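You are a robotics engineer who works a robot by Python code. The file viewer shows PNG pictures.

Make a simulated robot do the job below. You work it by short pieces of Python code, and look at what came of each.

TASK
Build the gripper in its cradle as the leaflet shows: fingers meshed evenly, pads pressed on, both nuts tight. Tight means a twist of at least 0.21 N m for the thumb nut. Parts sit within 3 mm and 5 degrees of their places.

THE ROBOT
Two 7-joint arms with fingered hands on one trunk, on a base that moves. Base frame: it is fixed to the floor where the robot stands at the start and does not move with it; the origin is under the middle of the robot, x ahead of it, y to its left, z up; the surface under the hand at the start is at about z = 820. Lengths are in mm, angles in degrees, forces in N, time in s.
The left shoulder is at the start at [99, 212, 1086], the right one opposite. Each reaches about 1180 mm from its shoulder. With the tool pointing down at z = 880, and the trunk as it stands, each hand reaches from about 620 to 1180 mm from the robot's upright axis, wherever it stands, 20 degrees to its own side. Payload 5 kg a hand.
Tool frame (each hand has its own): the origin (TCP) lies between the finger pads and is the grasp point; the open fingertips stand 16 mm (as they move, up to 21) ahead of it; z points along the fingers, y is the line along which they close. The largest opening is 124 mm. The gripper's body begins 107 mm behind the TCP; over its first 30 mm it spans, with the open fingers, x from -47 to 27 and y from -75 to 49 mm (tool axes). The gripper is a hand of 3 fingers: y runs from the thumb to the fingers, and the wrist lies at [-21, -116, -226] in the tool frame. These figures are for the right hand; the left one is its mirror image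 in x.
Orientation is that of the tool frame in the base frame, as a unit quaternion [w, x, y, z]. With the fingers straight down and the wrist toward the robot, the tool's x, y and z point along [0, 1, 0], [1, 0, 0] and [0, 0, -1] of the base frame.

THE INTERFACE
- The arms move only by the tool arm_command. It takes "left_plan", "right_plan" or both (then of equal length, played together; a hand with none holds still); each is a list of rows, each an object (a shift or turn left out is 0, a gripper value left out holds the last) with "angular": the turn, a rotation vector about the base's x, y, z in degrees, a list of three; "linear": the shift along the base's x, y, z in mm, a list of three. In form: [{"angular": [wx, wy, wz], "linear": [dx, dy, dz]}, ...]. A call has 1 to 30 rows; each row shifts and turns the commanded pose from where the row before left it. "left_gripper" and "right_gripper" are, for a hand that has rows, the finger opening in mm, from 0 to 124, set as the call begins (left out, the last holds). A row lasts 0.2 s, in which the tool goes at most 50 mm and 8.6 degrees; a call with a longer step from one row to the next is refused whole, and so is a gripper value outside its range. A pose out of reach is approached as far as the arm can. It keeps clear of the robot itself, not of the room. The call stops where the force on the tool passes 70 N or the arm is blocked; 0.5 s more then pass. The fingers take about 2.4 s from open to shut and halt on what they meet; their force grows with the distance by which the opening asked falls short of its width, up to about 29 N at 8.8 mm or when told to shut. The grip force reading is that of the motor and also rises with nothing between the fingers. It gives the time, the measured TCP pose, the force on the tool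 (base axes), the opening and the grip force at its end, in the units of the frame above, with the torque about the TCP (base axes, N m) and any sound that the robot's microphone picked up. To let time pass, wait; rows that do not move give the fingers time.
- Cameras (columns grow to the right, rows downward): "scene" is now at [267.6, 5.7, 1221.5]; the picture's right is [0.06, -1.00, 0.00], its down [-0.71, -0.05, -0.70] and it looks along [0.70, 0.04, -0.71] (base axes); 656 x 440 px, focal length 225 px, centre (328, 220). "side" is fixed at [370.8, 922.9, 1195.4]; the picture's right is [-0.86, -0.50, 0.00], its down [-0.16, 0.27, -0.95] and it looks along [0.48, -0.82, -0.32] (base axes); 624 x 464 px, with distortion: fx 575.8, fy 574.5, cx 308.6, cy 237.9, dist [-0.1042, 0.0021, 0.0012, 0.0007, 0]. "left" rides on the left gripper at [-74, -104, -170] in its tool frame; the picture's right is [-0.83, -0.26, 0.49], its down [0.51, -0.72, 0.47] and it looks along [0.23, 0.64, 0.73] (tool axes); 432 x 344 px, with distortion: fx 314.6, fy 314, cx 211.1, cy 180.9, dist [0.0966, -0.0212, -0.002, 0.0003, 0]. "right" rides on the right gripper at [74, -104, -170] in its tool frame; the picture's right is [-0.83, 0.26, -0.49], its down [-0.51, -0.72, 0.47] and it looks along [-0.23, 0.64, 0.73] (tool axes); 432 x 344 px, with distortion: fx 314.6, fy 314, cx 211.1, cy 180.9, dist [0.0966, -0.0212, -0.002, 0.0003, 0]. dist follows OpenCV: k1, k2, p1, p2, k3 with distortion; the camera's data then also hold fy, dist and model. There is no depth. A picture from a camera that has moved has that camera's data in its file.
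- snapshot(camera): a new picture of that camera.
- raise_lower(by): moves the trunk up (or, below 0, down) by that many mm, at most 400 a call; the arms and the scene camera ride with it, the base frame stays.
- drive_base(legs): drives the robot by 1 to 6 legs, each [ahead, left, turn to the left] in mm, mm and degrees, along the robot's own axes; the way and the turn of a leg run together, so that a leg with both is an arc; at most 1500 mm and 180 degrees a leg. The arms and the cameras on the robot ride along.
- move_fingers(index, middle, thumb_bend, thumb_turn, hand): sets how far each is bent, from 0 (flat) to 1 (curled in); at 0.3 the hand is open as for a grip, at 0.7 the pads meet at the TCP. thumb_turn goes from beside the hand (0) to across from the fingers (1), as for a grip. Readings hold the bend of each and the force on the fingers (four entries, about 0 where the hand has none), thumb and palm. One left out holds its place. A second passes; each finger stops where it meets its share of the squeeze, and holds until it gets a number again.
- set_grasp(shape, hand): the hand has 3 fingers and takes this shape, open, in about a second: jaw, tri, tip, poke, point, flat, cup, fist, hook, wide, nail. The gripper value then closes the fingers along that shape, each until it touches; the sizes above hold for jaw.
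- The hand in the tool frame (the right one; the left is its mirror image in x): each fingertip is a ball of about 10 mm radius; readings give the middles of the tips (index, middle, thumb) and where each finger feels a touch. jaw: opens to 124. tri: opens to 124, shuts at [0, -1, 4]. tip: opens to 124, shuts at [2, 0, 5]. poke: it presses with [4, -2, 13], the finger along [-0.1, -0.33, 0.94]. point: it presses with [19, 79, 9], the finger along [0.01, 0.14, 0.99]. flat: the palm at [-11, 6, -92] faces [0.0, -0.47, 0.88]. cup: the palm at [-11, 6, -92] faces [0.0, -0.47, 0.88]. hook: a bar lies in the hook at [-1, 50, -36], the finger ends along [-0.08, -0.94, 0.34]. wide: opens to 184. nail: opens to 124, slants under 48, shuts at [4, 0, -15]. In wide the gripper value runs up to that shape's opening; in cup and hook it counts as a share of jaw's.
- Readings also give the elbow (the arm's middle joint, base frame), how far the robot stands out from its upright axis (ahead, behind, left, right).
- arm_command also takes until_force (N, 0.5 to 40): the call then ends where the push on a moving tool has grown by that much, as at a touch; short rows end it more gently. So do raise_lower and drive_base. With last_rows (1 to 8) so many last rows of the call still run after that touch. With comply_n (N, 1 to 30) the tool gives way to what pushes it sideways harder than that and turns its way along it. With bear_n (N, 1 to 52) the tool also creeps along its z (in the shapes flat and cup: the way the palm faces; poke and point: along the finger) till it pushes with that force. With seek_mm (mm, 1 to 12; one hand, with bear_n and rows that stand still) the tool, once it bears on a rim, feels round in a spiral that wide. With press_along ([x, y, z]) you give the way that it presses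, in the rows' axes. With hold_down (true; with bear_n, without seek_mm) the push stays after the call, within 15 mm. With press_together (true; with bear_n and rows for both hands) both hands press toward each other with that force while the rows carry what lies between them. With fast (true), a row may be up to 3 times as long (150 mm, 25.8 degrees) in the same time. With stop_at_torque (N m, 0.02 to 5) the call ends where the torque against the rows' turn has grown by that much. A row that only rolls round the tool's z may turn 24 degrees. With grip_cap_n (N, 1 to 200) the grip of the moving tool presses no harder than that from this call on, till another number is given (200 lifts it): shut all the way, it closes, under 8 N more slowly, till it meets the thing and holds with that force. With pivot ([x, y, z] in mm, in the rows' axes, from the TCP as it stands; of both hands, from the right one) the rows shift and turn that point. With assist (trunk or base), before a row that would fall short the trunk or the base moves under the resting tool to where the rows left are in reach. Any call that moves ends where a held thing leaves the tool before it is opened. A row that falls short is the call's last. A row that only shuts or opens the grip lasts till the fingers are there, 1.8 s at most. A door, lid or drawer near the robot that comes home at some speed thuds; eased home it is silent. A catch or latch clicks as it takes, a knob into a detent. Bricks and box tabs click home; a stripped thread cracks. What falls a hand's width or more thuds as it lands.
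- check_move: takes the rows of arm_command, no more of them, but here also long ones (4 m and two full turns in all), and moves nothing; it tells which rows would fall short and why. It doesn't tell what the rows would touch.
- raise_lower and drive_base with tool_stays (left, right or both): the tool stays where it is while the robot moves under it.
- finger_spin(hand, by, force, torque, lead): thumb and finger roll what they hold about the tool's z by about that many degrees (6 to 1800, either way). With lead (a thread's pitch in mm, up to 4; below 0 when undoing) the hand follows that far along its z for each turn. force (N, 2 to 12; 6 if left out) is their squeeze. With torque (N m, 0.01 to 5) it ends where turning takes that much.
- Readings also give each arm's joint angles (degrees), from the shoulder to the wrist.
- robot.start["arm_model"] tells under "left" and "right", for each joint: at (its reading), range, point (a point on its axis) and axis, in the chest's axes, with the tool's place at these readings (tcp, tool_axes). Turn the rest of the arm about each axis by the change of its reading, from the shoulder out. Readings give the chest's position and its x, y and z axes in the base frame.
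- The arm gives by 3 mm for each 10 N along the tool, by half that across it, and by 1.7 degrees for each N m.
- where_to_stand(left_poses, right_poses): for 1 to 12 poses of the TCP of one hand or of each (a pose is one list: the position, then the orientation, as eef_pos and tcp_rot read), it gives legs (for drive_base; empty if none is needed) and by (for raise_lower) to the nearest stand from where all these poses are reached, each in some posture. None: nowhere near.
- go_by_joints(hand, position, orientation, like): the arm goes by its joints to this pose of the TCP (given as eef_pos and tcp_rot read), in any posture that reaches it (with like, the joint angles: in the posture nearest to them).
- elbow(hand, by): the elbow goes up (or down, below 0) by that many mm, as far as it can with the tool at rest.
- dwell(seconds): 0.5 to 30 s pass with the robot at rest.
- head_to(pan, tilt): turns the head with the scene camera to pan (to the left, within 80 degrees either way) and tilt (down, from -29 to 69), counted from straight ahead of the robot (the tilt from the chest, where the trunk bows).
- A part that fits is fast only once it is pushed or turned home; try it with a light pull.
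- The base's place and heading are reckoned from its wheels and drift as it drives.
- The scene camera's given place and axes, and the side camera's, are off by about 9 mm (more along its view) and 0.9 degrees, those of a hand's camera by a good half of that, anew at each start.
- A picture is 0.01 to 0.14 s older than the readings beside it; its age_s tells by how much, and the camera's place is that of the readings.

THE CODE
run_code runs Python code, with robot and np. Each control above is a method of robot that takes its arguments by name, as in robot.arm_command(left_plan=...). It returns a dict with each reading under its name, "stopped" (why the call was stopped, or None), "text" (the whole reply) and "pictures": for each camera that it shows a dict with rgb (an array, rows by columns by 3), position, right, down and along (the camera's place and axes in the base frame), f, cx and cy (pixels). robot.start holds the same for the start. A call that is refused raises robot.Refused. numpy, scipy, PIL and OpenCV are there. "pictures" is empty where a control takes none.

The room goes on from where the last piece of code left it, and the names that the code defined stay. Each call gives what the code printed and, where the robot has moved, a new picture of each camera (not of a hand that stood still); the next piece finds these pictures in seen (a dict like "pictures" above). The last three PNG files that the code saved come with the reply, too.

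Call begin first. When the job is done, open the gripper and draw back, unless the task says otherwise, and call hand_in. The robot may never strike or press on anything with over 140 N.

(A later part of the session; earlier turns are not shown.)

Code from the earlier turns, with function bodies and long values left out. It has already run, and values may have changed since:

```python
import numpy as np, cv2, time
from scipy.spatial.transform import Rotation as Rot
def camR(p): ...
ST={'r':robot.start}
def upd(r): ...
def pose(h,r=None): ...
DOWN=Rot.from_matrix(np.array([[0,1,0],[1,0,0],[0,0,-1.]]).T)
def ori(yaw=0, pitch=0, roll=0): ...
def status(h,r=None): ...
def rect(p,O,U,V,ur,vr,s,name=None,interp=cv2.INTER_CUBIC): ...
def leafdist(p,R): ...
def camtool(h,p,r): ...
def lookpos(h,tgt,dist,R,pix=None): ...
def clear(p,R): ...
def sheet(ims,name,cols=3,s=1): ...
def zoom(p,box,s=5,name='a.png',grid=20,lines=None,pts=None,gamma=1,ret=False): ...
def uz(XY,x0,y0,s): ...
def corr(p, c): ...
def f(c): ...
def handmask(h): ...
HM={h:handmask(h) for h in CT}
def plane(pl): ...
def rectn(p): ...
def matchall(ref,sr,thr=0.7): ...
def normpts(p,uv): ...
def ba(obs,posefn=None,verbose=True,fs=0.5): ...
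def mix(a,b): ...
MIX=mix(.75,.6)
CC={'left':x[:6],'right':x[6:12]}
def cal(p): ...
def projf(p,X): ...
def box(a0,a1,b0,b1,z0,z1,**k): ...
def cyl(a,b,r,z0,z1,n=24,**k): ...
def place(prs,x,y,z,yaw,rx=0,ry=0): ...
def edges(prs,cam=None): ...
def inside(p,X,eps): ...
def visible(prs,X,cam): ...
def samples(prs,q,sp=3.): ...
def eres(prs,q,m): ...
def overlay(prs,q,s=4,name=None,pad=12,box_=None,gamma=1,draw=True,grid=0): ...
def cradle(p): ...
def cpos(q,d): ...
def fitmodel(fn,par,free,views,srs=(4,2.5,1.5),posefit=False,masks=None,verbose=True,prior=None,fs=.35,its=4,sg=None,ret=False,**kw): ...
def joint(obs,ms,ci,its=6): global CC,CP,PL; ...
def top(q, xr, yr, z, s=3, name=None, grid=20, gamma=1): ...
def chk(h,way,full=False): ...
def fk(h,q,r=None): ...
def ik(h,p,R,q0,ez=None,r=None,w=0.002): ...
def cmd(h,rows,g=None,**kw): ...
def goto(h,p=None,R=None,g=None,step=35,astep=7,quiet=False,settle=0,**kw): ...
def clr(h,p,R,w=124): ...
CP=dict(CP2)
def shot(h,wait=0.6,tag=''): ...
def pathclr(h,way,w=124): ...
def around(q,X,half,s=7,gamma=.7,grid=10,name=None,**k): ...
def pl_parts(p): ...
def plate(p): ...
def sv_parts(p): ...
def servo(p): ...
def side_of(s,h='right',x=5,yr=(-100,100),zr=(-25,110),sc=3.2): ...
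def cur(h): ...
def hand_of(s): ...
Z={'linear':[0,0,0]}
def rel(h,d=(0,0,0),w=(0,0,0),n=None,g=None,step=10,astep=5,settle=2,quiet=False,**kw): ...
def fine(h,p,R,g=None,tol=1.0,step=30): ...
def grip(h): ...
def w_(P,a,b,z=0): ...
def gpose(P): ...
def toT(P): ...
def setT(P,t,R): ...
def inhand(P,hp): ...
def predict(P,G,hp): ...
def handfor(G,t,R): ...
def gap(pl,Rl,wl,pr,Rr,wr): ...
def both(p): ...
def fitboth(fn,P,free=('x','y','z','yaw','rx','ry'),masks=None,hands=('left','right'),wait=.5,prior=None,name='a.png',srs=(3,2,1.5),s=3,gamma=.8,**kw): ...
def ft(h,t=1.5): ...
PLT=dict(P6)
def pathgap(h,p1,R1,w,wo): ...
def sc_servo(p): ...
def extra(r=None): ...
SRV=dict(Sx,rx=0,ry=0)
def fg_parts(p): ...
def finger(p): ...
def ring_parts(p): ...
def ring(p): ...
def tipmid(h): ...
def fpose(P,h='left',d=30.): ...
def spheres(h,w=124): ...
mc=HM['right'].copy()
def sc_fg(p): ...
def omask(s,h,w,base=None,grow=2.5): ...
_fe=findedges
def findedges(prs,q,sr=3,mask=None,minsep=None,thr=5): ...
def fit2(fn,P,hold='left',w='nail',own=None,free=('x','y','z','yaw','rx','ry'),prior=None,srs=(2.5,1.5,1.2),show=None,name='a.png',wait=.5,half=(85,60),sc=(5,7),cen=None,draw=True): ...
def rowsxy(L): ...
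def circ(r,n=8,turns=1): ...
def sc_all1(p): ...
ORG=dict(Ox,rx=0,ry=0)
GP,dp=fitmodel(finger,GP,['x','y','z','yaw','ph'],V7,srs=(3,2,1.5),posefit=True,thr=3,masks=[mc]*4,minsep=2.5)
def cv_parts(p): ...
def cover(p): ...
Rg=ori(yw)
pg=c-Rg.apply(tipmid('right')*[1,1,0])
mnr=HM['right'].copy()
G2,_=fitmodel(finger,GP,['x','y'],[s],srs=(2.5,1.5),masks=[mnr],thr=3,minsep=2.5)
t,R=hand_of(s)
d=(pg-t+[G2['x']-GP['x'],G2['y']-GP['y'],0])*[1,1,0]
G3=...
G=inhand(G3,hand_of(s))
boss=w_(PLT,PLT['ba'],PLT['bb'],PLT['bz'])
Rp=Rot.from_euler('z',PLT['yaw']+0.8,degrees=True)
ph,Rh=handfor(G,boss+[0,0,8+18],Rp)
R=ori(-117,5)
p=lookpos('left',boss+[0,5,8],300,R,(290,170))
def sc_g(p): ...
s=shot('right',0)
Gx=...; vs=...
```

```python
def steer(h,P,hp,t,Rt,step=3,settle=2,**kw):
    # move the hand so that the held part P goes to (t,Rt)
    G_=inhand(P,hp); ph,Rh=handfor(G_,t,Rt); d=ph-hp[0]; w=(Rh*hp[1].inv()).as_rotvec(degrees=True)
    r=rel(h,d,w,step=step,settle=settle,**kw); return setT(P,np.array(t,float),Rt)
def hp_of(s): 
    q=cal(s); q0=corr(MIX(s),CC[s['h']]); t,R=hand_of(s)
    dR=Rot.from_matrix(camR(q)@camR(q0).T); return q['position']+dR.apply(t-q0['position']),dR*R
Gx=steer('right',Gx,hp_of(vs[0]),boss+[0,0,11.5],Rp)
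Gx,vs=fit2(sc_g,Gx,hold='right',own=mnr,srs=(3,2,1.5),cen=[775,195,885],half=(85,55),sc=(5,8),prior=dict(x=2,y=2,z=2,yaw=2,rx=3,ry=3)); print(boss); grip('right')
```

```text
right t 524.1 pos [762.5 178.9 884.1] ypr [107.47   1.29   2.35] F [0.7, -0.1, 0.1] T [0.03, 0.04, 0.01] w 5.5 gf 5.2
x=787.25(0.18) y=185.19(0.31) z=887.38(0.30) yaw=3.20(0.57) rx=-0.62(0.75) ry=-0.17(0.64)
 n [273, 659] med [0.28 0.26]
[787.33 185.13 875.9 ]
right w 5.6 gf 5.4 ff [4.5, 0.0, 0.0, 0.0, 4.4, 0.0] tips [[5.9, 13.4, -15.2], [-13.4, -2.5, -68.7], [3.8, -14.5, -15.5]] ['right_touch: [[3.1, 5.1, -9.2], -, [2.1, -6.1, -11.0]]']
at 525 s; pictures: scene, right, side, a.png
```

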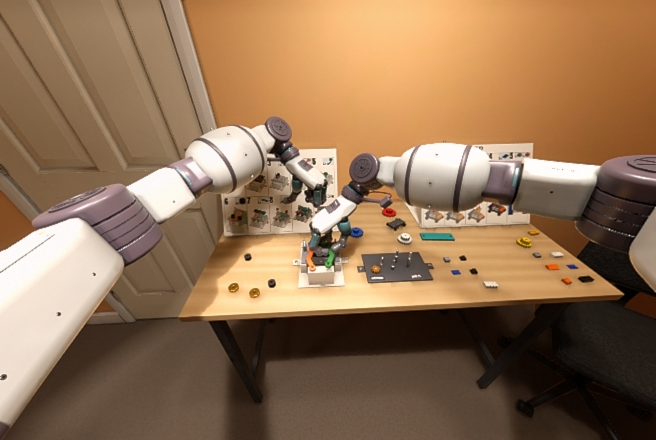

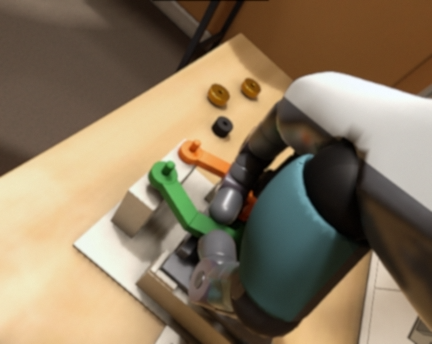

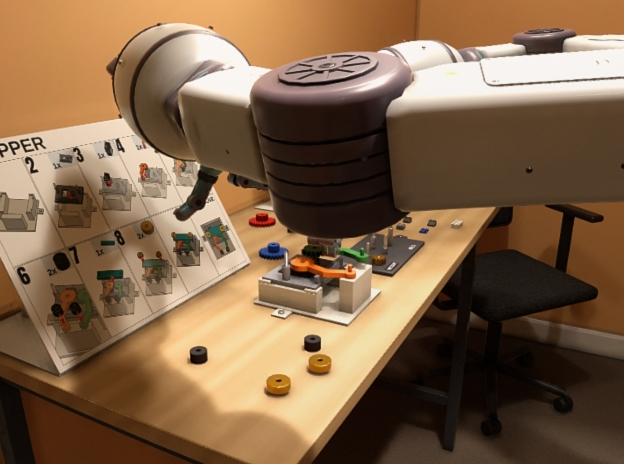

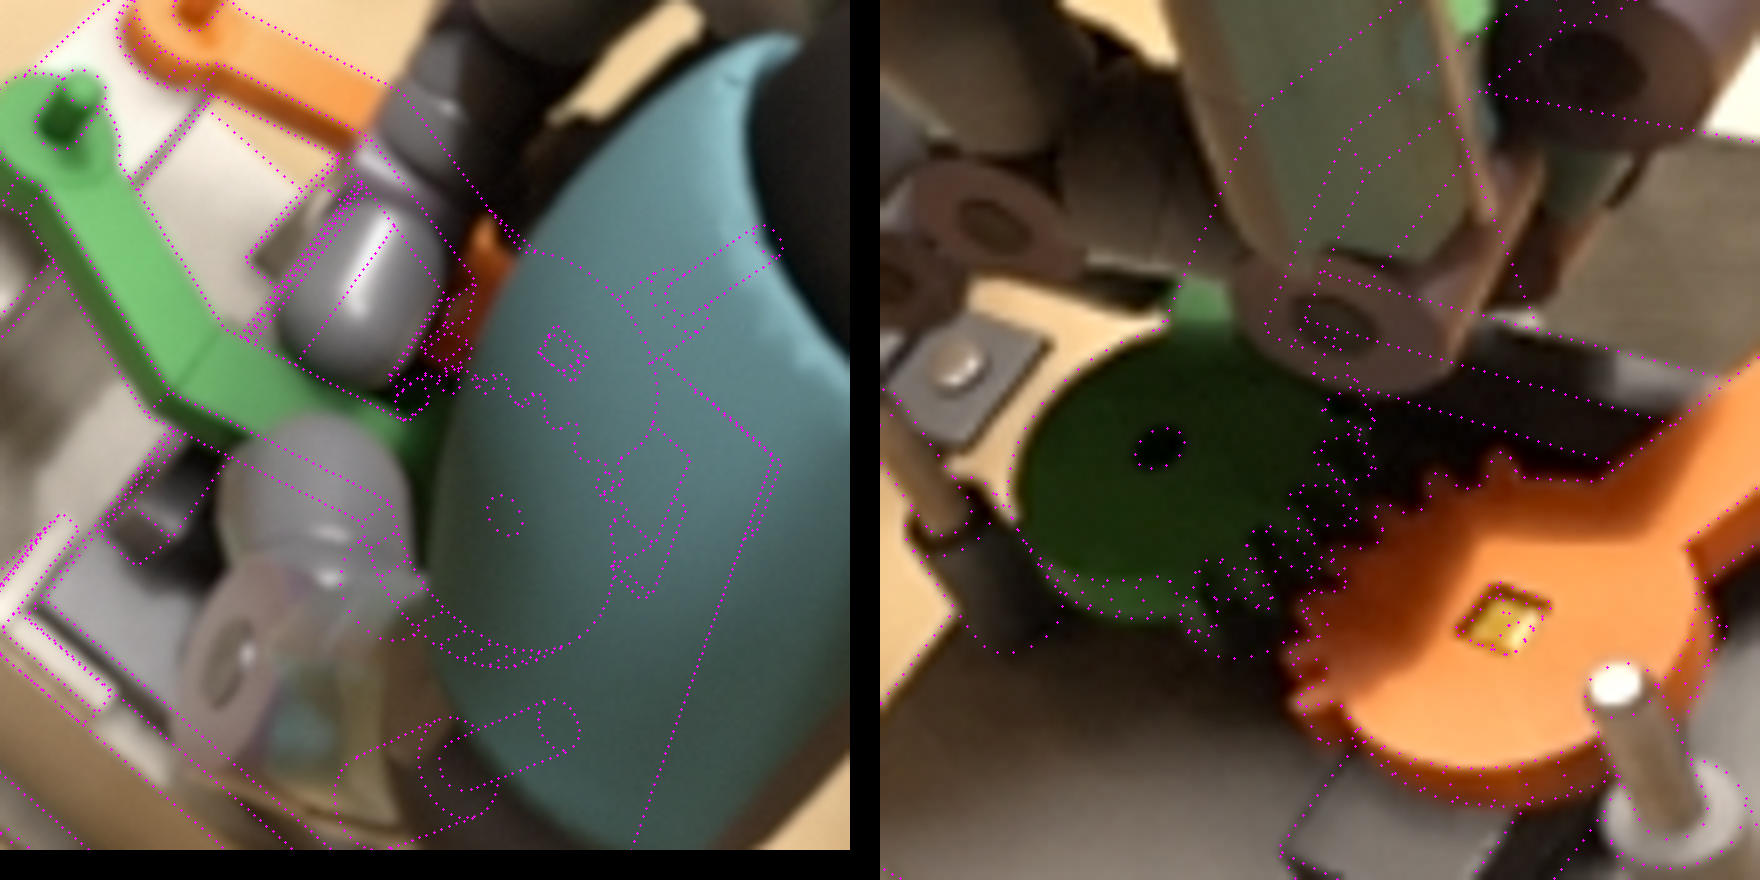

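```python
rel('right',[0,0,-6],n=8,settle=2,until_force=2.5); grip('right')
def fitbest(fn,P,inits,hold,own,w='nail',**kw):
    ob='right' if hold=='left' else 'left'
    a=shot(hold,.5); b=shot(ob,0); mb=omask(b,hold,w,mc if ob=='right' else HM['left']); out=[]
    for d in inits:
        Q,dp=fitmodel(fn,dict(P,**d),['x','y','z','yaw','rx','ry'],[a,b],srs=(2.5,1.5,1.2),masks=[own,mb],posefit=True,thr=3,prior=dict(x=1.5,y=1.5,z=2,yaw=1.5,rx=3,ry=3),verbose=False)
        n=0
        for q,dd,m in zip((a,b),dp,(own,mb)):
            qq=corr(cal(q),dd); e=findedges(fn(Q),qq,1.2,m,thr=5); n+=(np.abs(eres(fn(Q),qq,e))<.5).sum()
        print(n,{k:round(float(Q[k]),2) for k in('x','y','z','yaw','rx','ry')}); out.append((n,Q,dp))
    n,Q,dp=max(out,key=lambda o:o[0]); a['dp'],b['dp']=dp; return Q,(a,b)
def show2(fn,P,vs,cen,half=(85,55),sc=(5,8),name='a.png',draw=True,gamma=.7):
    ims=[]
    for q,hf,s_ in zip(vs,half,sc):
        u=projf(cal(q),np.array(cen,float)); ims.append(overlay(fn(P),cal(q),s_,gamma=gamma,box_=(u[0]-hf,u[1]-hf,u[0]+hf,u[1]+hf),draw=draw))
    sheet(ims,name,2)
Gx,vs=fitbest(sc_g,Gx,[dict(z=881.5,ry=0),dict(z=884.5,ry=-5)],'right',mnr); show2(finger,Gx,vs,[775,195,885],gamma=.55)
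```

```text
STOPPED: stopped in row 9 (right hand): the force on the tool changed by as much as was asked; the commanded pose now lies on the row's line, as far along as the tool got
right t 527.0 pos [762.9 176.6 878. ] ypr [107.57   1.36   2.8 ] F [-0.1, 0.5, -1.2] T [0.03, 0.01, -0.02] w 5.8 gf 4.5
right w 5.8 gf 4.5 ff [4.3, 0.0, 0.0, 0.1, 4.4, 0.0] tips [[5.9, 13.4, -15.2], [-13.4, -2.5, -68.7], [4.3, -14.7, -16.3]] ['right_touch: [[1.5, 5.3, -6.9], -, [0.9, -7.3, -7.1]]']
669 {'x': 787.63, 'y': 186.13, 'z': 882.01, 'yaw': 4.14, 'rx': -4.11, 'ry': -0.11}
732 {'x': 787.18, 'y': 185.51, 'z': 884.0, 'yaw': 3.36, 'rx': 6.23, 'ry': -5.3}
at 527 s; pictures: scene, right, side, a.png
```

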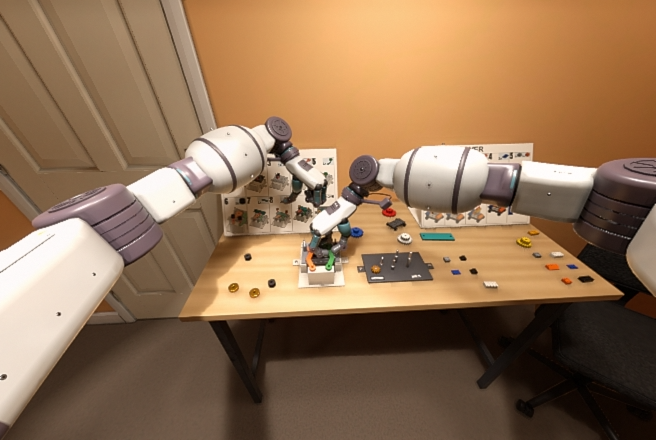

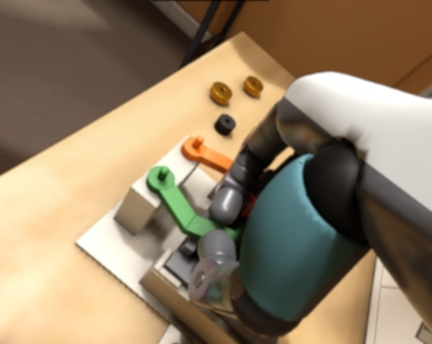

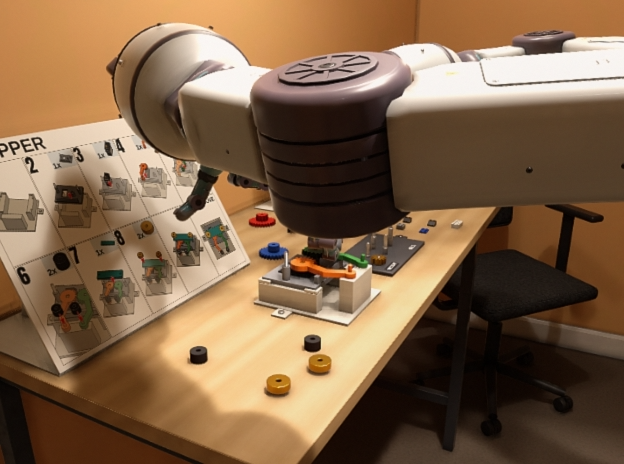

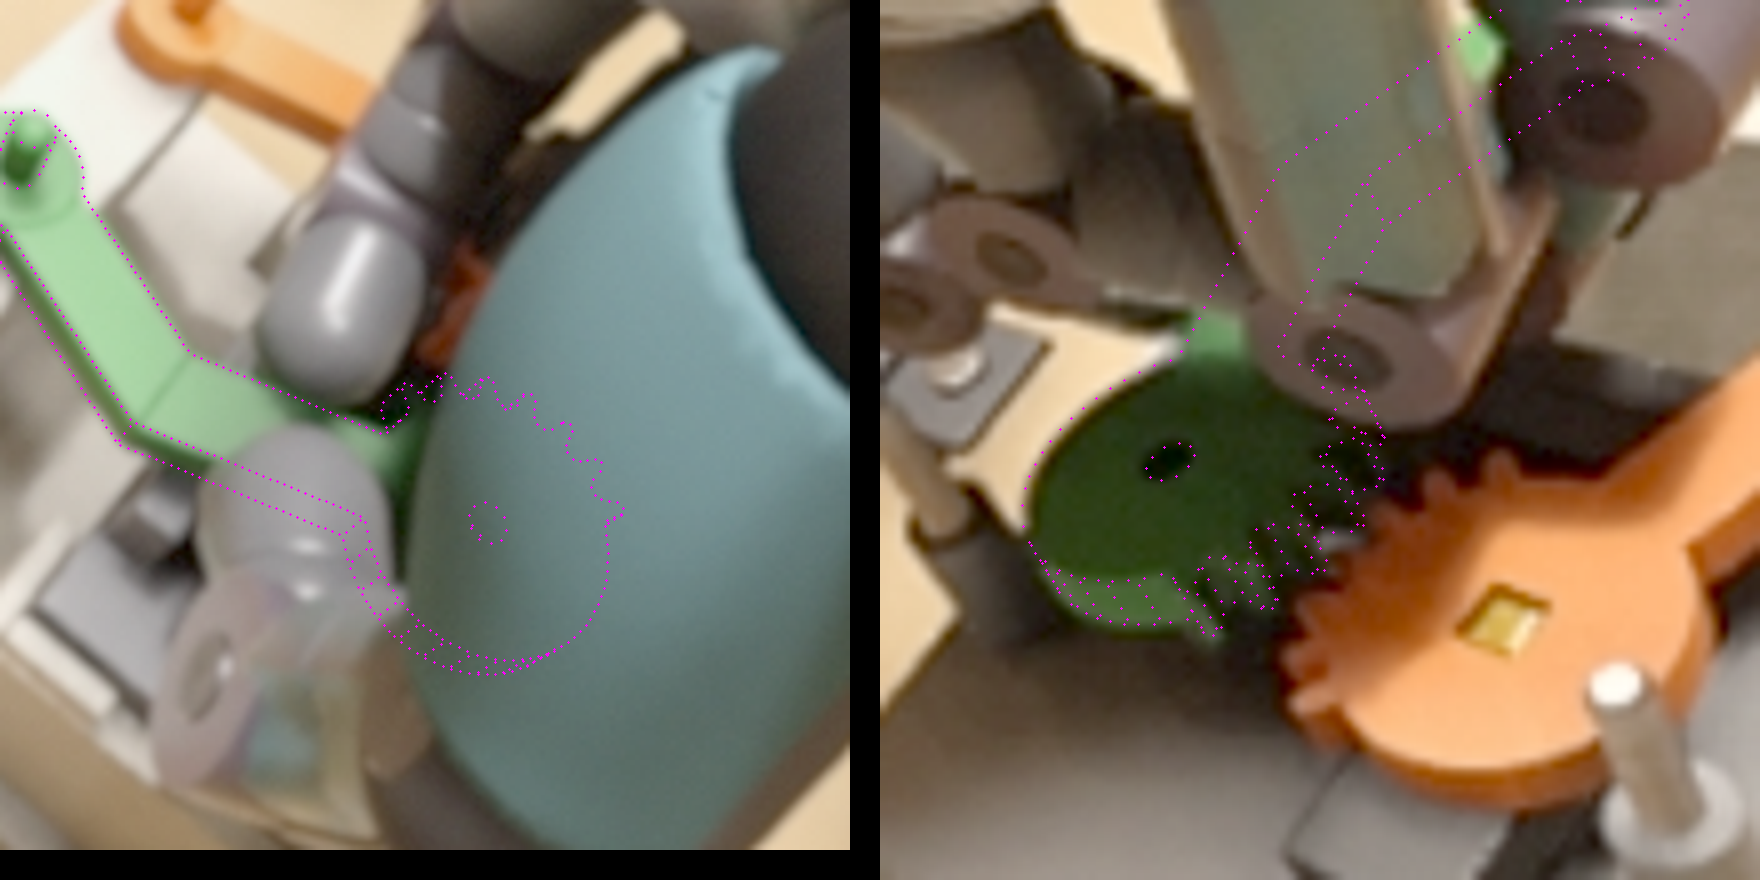

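```python
t,R=hp_of(vs[0]); piv=np.array([Gx['x'],Gx['y'],Gx['z']])-t
cmd('right',[Z]*4,grip_cap_n=8); grip('right')
Gx,vs=fitbest(sc_g,Gx,[dict(),dict(rx=1)],'right',mnr)
wv=Rot.from_euler('z',PLT['yaw'],degrees=True).apply([-Gx['rx'],0,0])
rel('right',[0.1,-0.2,0],wv,n=4,pivot=[float(a) for a in piv]); grip('right')
Gx,vs=fitbest(sc_g,Gx,[dict(rx=0),dict(rx=4),dict(rx=0,z=881,ry=-3)],'right',mnr); show2(finger,Gx,vs,[775,195,885],gamma=.55,half=(100,55),sc=(4,8)); ft('right',1);
```

```text
right w 5.9 gf 8.7 ff [6.5, 0.0, 0.1, 0.0, 6.8, 0.0] tips [[5.9, 13.4, -15.2], [-13.1, -2.1, -70.7], [4.3, -14.7, -16.3]] ['right_touch: [[0.6, 4.8, -6.7], -, [0.1, -7.6, -6.3]]']
708 {'x': 787.01, 'y': 185.04, 'z': 884.12, 'yaw': 2.57, 'rx': 10.14, 'ry': -4.38}
687 {'x': 786.8, 'y': 185.14, 'z': 883.17, 'yaw': 2.53, 'rx': 5.7, 'ry': -4.59}
right t 530.3 pos [762.9 174.7 880. ] ypr [107.7   -8.23   5.35] F [-0.5, -0.2, -0.8] T [0.01, -0.02, 0.0] w 5.4 gf 8.5
right w 5.4 gf 8.5 ff [6.5, 0.0, 0.0, 0.0, 7.0, 0.1] tips [[5.8, 11.8, -14.4], [-12.7, -2.7, -71.4], [4.3, -14.7, -16.3]] ['right_touch: [[-0.2, 5.3, -6.5], -, [0.2, -7.1, -5.9]]']
652 {'x': 786.88, 'y': 183.73, 'z': 884.48, 'yaw': 3.25, 'rx': 0.29, 'ry': -5.33}
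633 {'x': 786.64, 'y': 184.79, 'z': 883.19, 'yaw': 2.7, 'rx': 3.34, 'ry': -6.31}
627 {'x': 786.67, 'y': 185.21, 'z': 880.81, 'yaw': 3.53, 'rx': 0.99, 'ry': -3.88}
 F [0.15 0.45 0.05] T [-0.005, 0.0, -0.015] pos [762.8 175.  880. ]
at 532 s; pictures: scene, right, side, a.png
```

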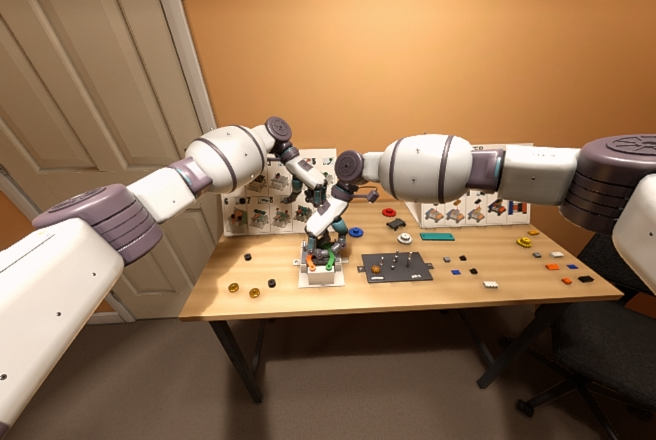

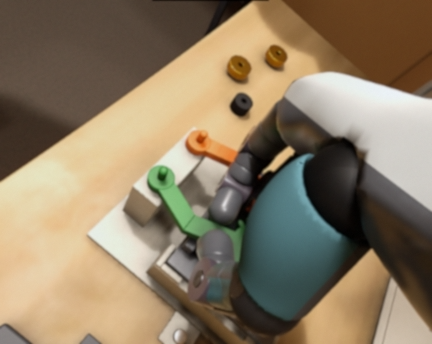

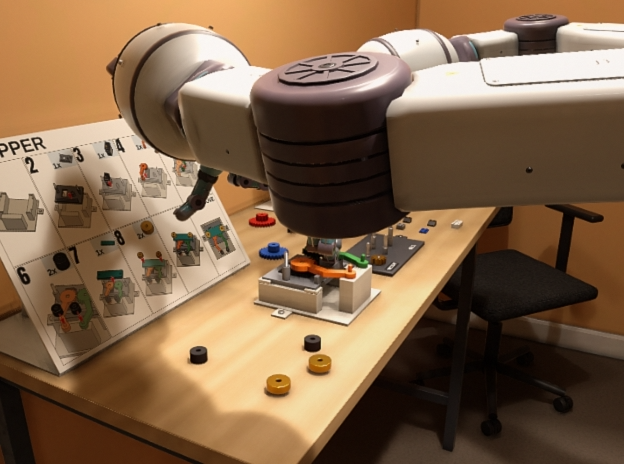

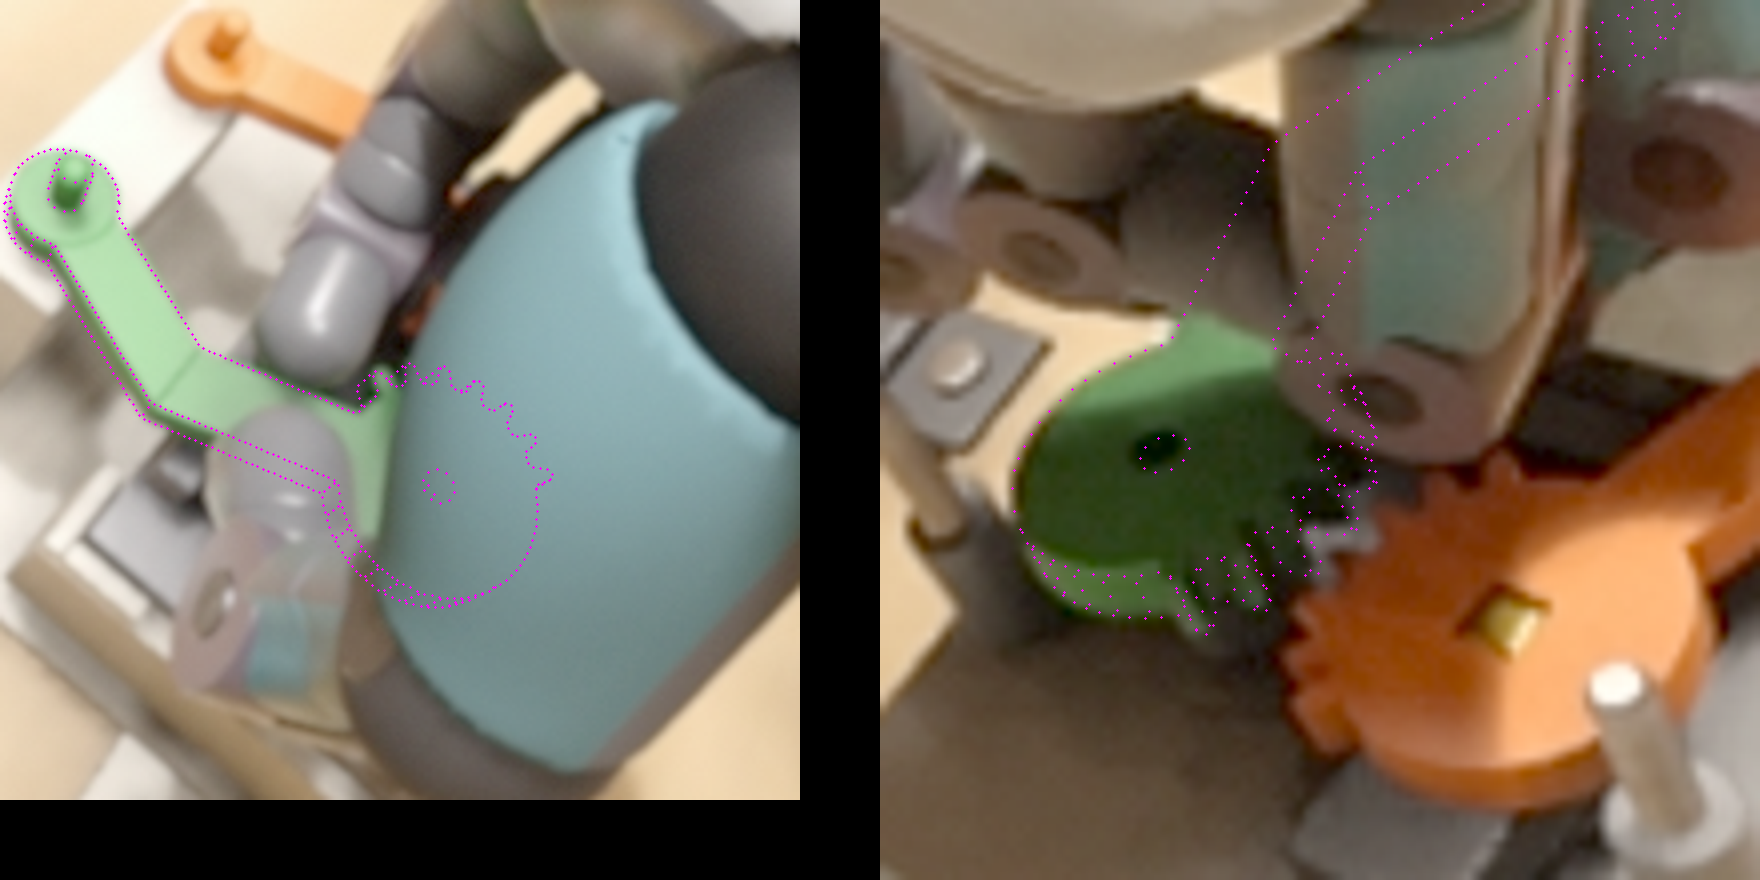

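```python
_fe0=_fe
def gam(q,g=.6): return dict(q,rgb=(255*(q['rgb']/255.)**g).astype('u1'))
def findedges(prs,q,sr=3,mask=None,minsep=None,thr=5): return _fe0(prs,gam(q,.7),sr,mask,minsep or (3.6 if q['h']=='right' else 2.4),thr)
Gx,vs=fitbest(sc_g,Gx,[dict(z=886,ry=-7,rx=3),dict(z=886.5,ry=-4,rx=0),dict(z=887,ry=-8,rx=6),dict(z=885.5,ry=-6,rx=0,y=184)],'right',mnr); show2(finger,Gx,vs,[775,195,885],gamma=.55,half=(100,55),sc=(4,8))
```

```text
655 {'x': 787.12, 'y': 183.58, 'z': 885.24, 'yaw': 2.74, 'rx': 3.33, 'ry': -5.96}
656 {'x': 787.06, 'y': 183.6, 'z': 885.27, 'yaw': 2.96, 'rx': 2.89, 'ry': -5.67}
653 {'x': 787.15, 'y': 183.81, 'z': 885.5, 'yaw': 2.91, 'rx': 4.03, 'ry': -6.04}
652 {'x': 787.06, 'y': 183.64, 'z': 885.22, 'yaw': 2.82, 'rx': 2.72, 'ry': -6.02}
at 532 s; pictures: scene, side, a.png
```

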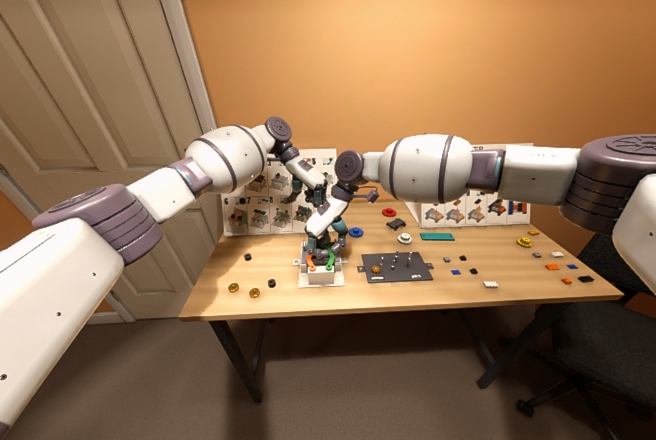

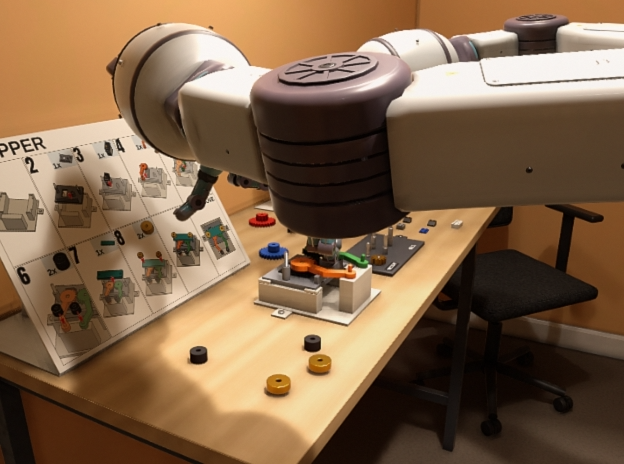

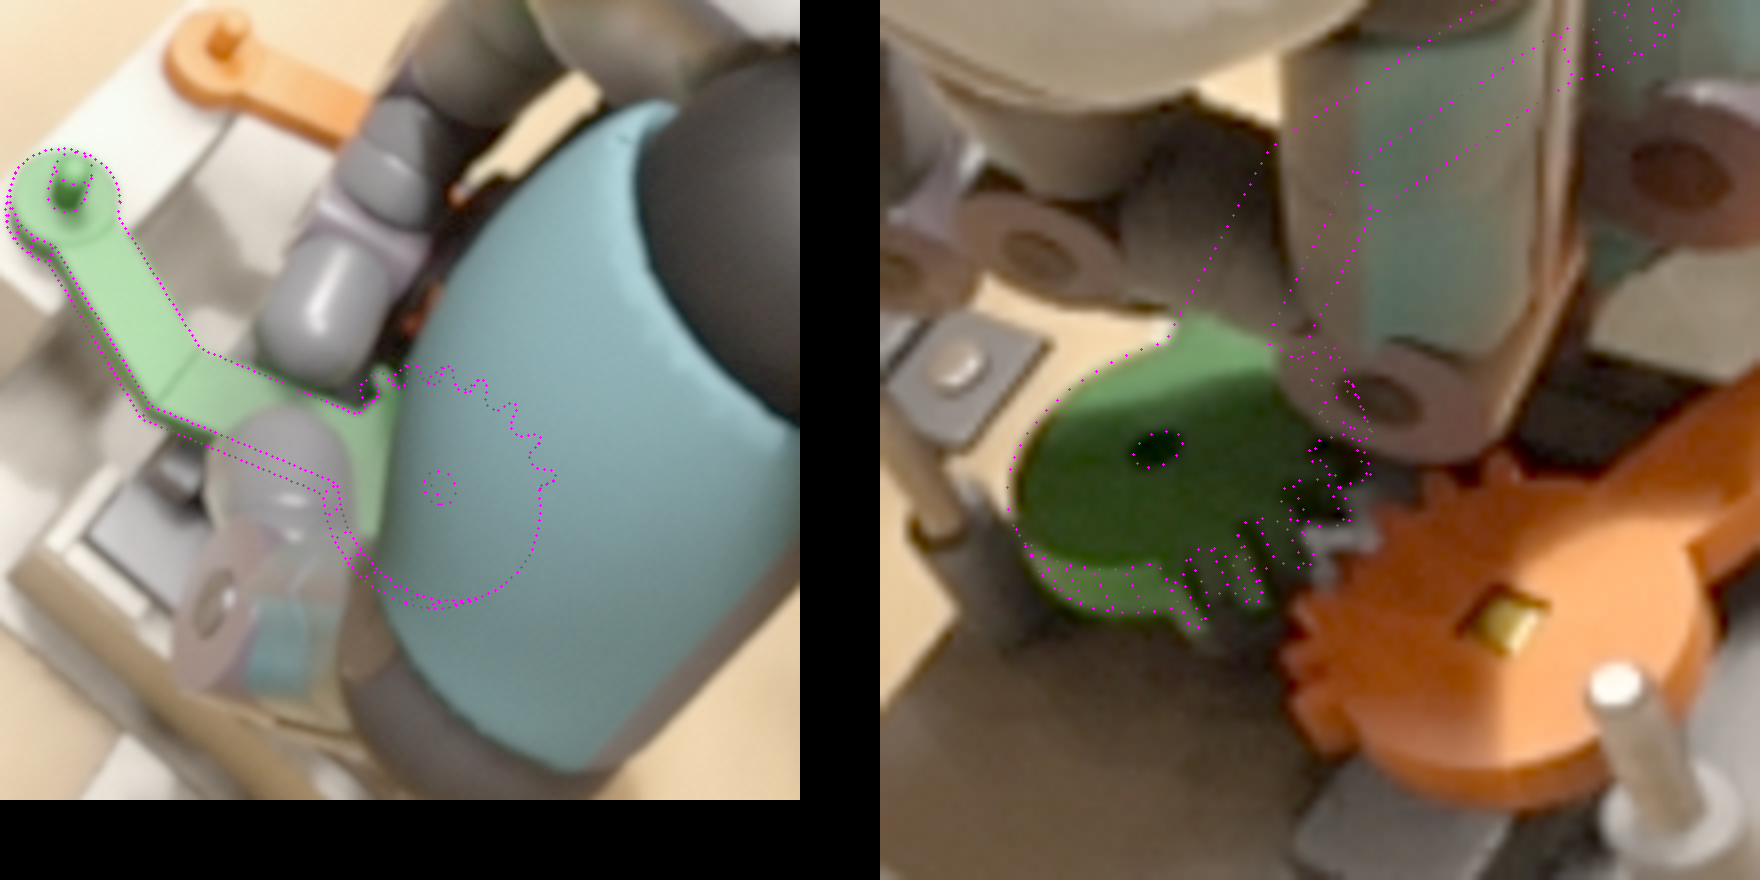

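```python
print(Gx, boss)
status('right'); status('left')
```

```text
{'m': -1, 'x': np.float64(787.0551552484415), 'y': np.float64(183.59977180593097), 'z': np.float64(885.2745929444011), 'yaw': np.float64(2.955550555511903), 't': np.float64(7.288943041478692), 'ea': np.float64(-44.927563237141655), 'eb': np.float64(13.17144846814611), 'L': np.float64(77.99463304718896), 'w': np.float64(6.115769007130363), 'r': np.float64(17.71320370223181), 'tr': np.float64(9.208900185527954), 'rt': np.float64(21.352863579373636), 'ph': np.float64(-8.702826101332596), 'nt': 7, 'pr': np.float64(2.913335915284772), 'pz': np.float64(17.58756384273253), 'hs': 2.8, 'rx': np.float64(2.8912601923111745), 'ry': np.float64(-5.669335204047135)} [787.33 185.13 875.9 ]
right t 532.3 pos [762.8 175.  880. ] ypr [107.82  -8.22   5.36] F [0.2, 0.0, -0.9] T [0.01, -0.01, 0.02] w 5.4 gf 7.8
left t 532.3 pos [884.6 224.6 950.1] ypr [-117.09    4.89   -0.24] F [0.0, -0.7, 0.7] T [-0.02, 0.0, 0.04] w 94.3 gf 0.0
at 532 s; pictures: none, as the robot has not moved
```

```python
Gx,vs=fitbest(sc_g,Gx,[{},dict(y=185,rx=0),dict(z=884,ry=-4)],'right',mnr)
show2(sc_g,Gx,vs,boss,half=(85,85),sc=(5,5),name='a.png')
show2(sc_g,Gx,vs,boss,half=(85,85),sc=(5,5),name='b.png',draw=False)
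```

```text
694 {'x': 787.72, 'y': 184.0, 'z': 885.66, 'yaw': 3.16, 'rx': 0.05, 'ry': -5.9}
697 {'x': 787.71, 'y': 184.04, 'z': 885.67, 'yaw': 3.27, 'rx': -0.27, 'ry': -5.86}
693 {'x': 787.72, 'y': 183.97, 'z': 885.59, 'yaw': 3.22, 'rx': 0.03, 'ry': -5.67}
at 533 s; pictures: scene, side, a.png, b.png
```

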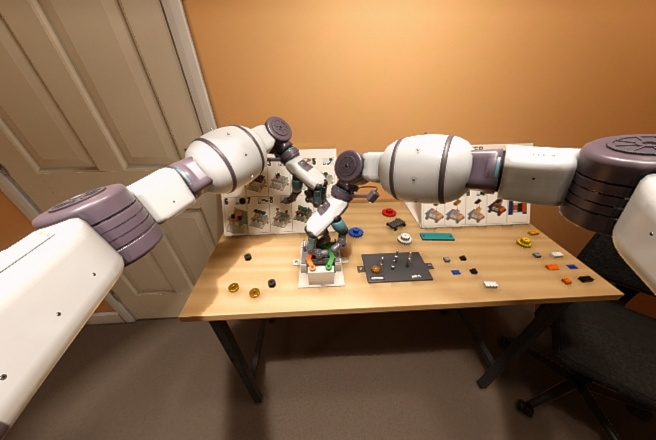

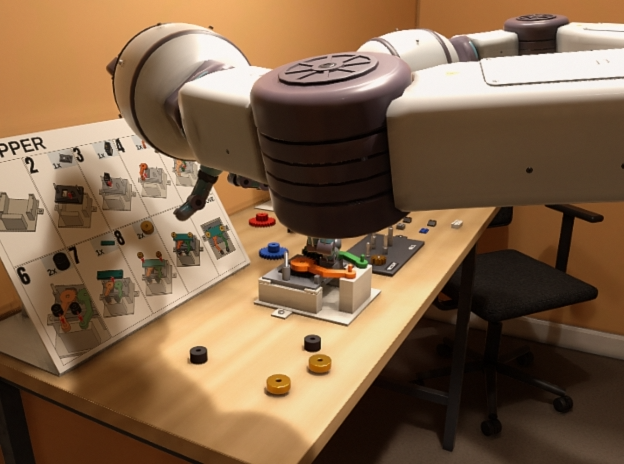

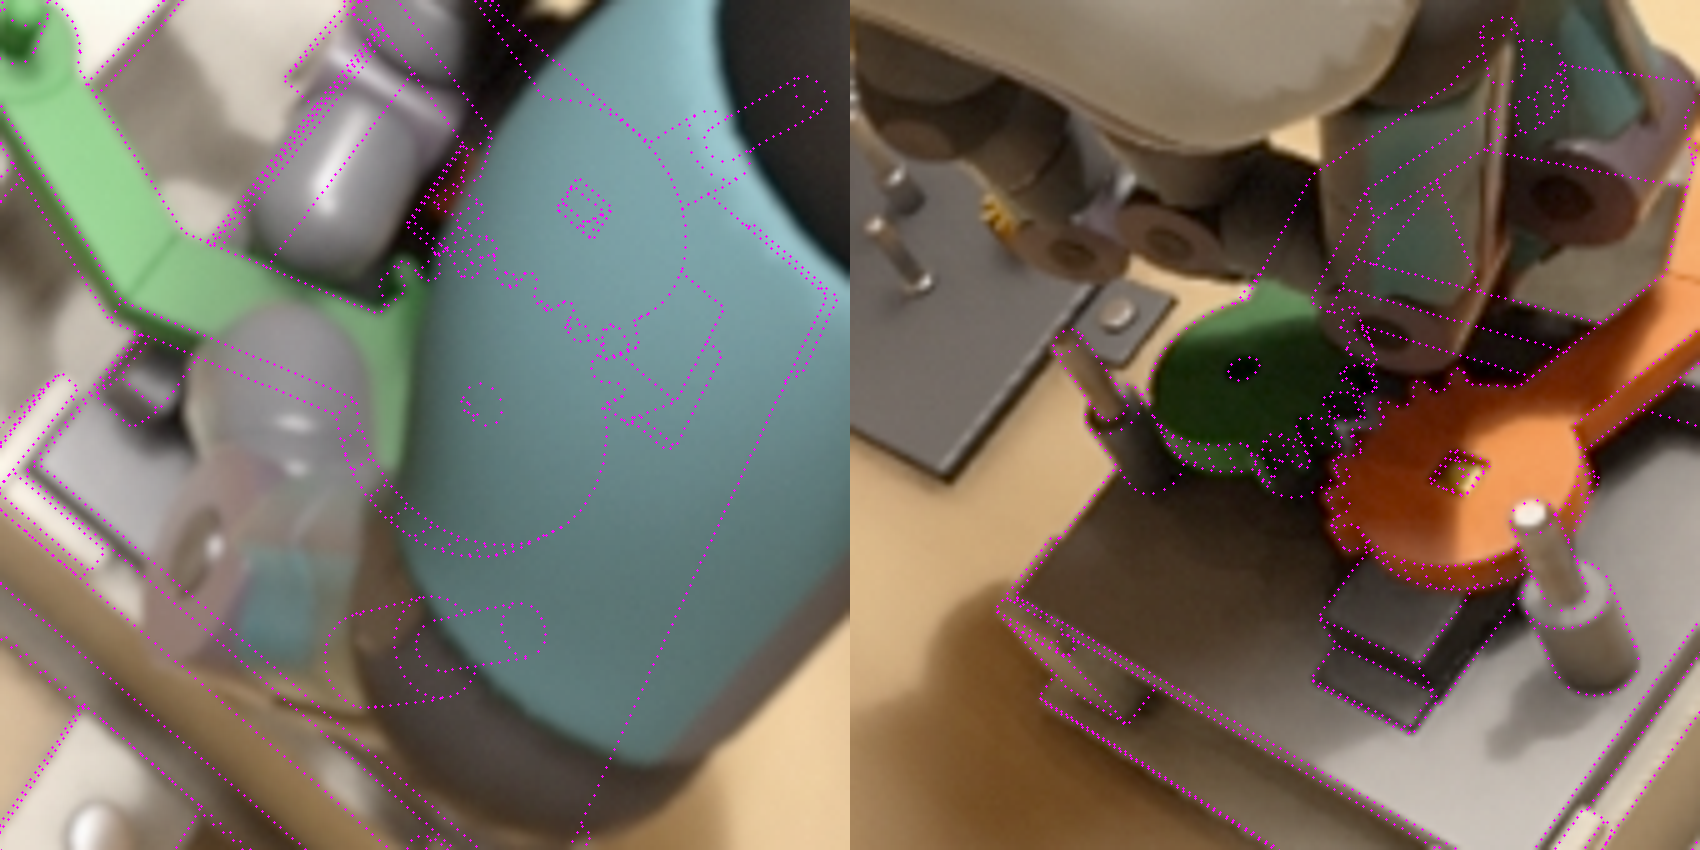

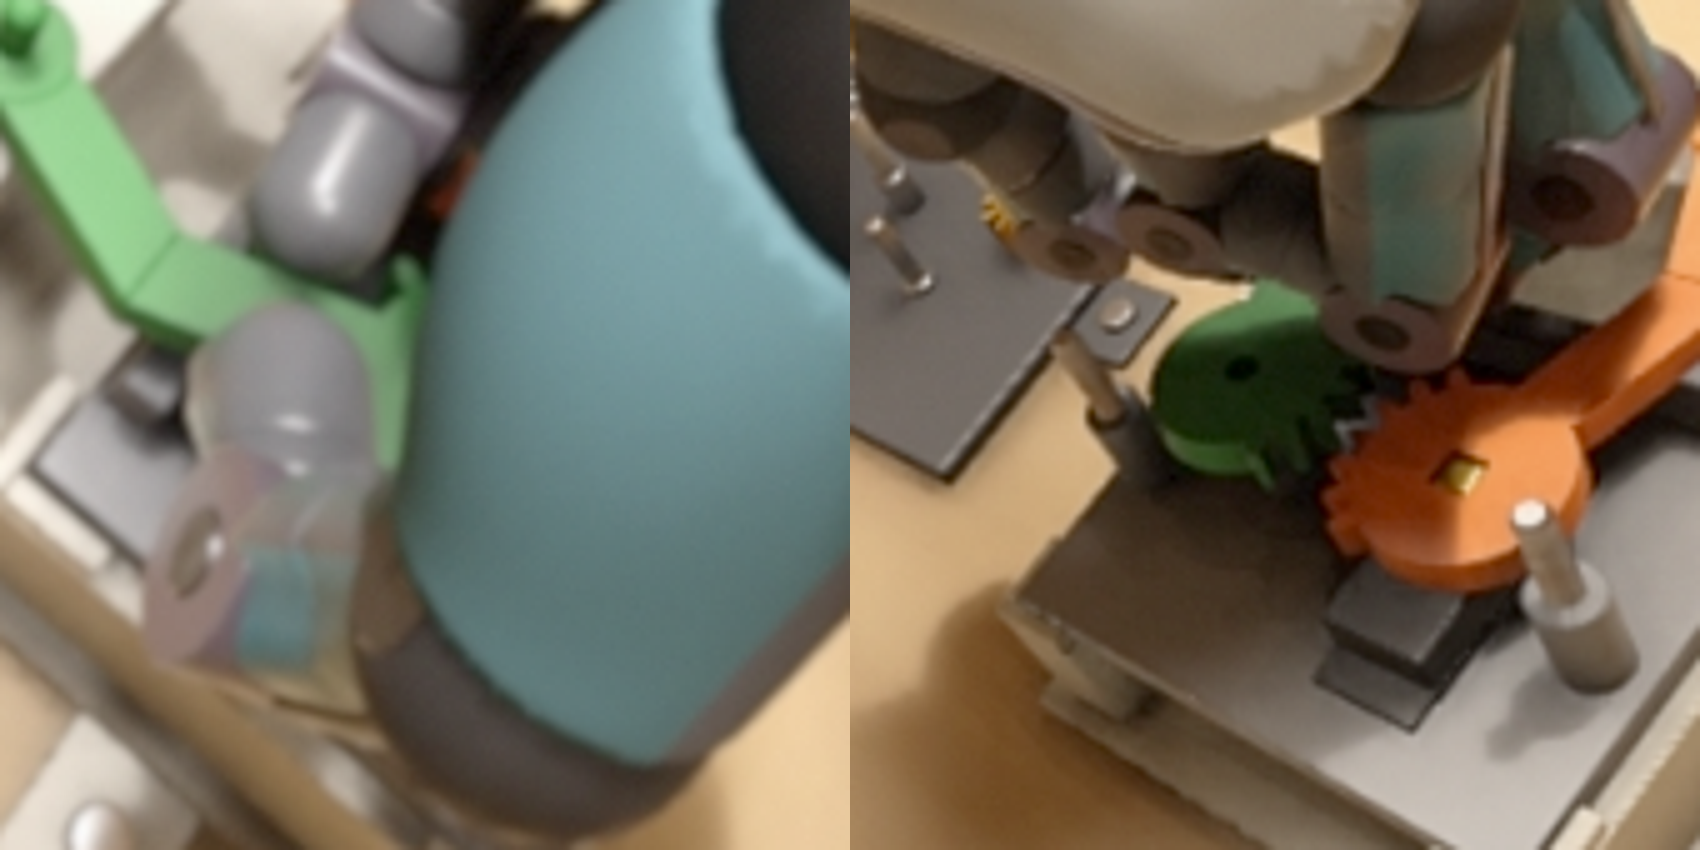

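```python
h='right'
p,R=pose(h)
goto(h,p+np.array([-0.3,1.1,0]),R,settle=3)
p0,_=pose(h)
r=cmd(h,[Z]*6,bear_n=3); status(h); print(pose(h)[0]-p0); print(r['text'][:600])
Gx,vs=fitbest(sc_g,Gx,[dict(y=185),dict(y=185,z=882,ry=-3),dict(y=185,z=878,ry=-1)],'right',mnr)
show2(sc_g,Gx,vs,boss,half=(85,85),sc=(5,5),name='a.png')
show2(sc_g,Gx,vs,boss,half=(85,85),sc=(5,5),name='b.png',draw=False)
```

```text
right t 533.7 pos [763.2 177.1 880.5] ypr [107.7   -8.23   5.35] F [-0.6, 0.2, 1.1] T [0.01, 0.02, -0.02] w 5.6 gf 8.1
right t 535.2 pos [763.4 176.8 875.5] ypr [107.82  -8.22   5.36] F [1.1, 0.9, 0.5] T [0.0, 0.03, 0.01] w 5.4 gf 8.3
[ 0.2 -0.3 -5. ]
t: 535.2
left_eef_pos: [884.7, 224.6, 950.0]
left_tcp_rot: [0.041, 0.971, -0.234, -0.012]
left_force: [0.1, 1.0, -0.2]
left_mean force: [0.13, 0.11, 0.01]
left_ft_torque: [-0.04, -0.01, -0.05]
left_width: 94.3
left_grasp_force: 0.2
left_shape: fingers
left_bend: [1.0, 1.0, 0.0, 1.0]
left_finger forces: [0.0, 0.0, 0.1, 0.1, 0.0, 0.1]
left_fingertips: [[-9.1, -7.0, -69.7], [14.4, -8.7, -70.4], [-0.4, -102.4, -19.9]]
left_joint angles: [112.4, 23.4, -73.7, 56.6, 118.0, -91.7, -82.4]
left_elbow: [572.4, 535.4, 1126.7]
right_eef_pos: [763.4, 176.8, 875.5]
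right_tcp_rot: [-0.035, -0.151, 0.985, -0.0
637 {'x': 787.68, 'y': 184.17, 'z': 883.37, 'yaw': 3.06, 'rx': -1.3, 'ry': -4.53}
650 {'x': 787.65, 'y': 185.23, 'z': 878.96, 'yaw': 3.52, 'rx': -2.14, 'ry': -1.93}
647 {'x': 787.49, 'y': 185.45, 'z': 878.26, 'yaw': 3.39, 'rx': -2.12, 'ry': -1.92}
at 536 s; pictures: scene, right, side, a.png, b.png
```

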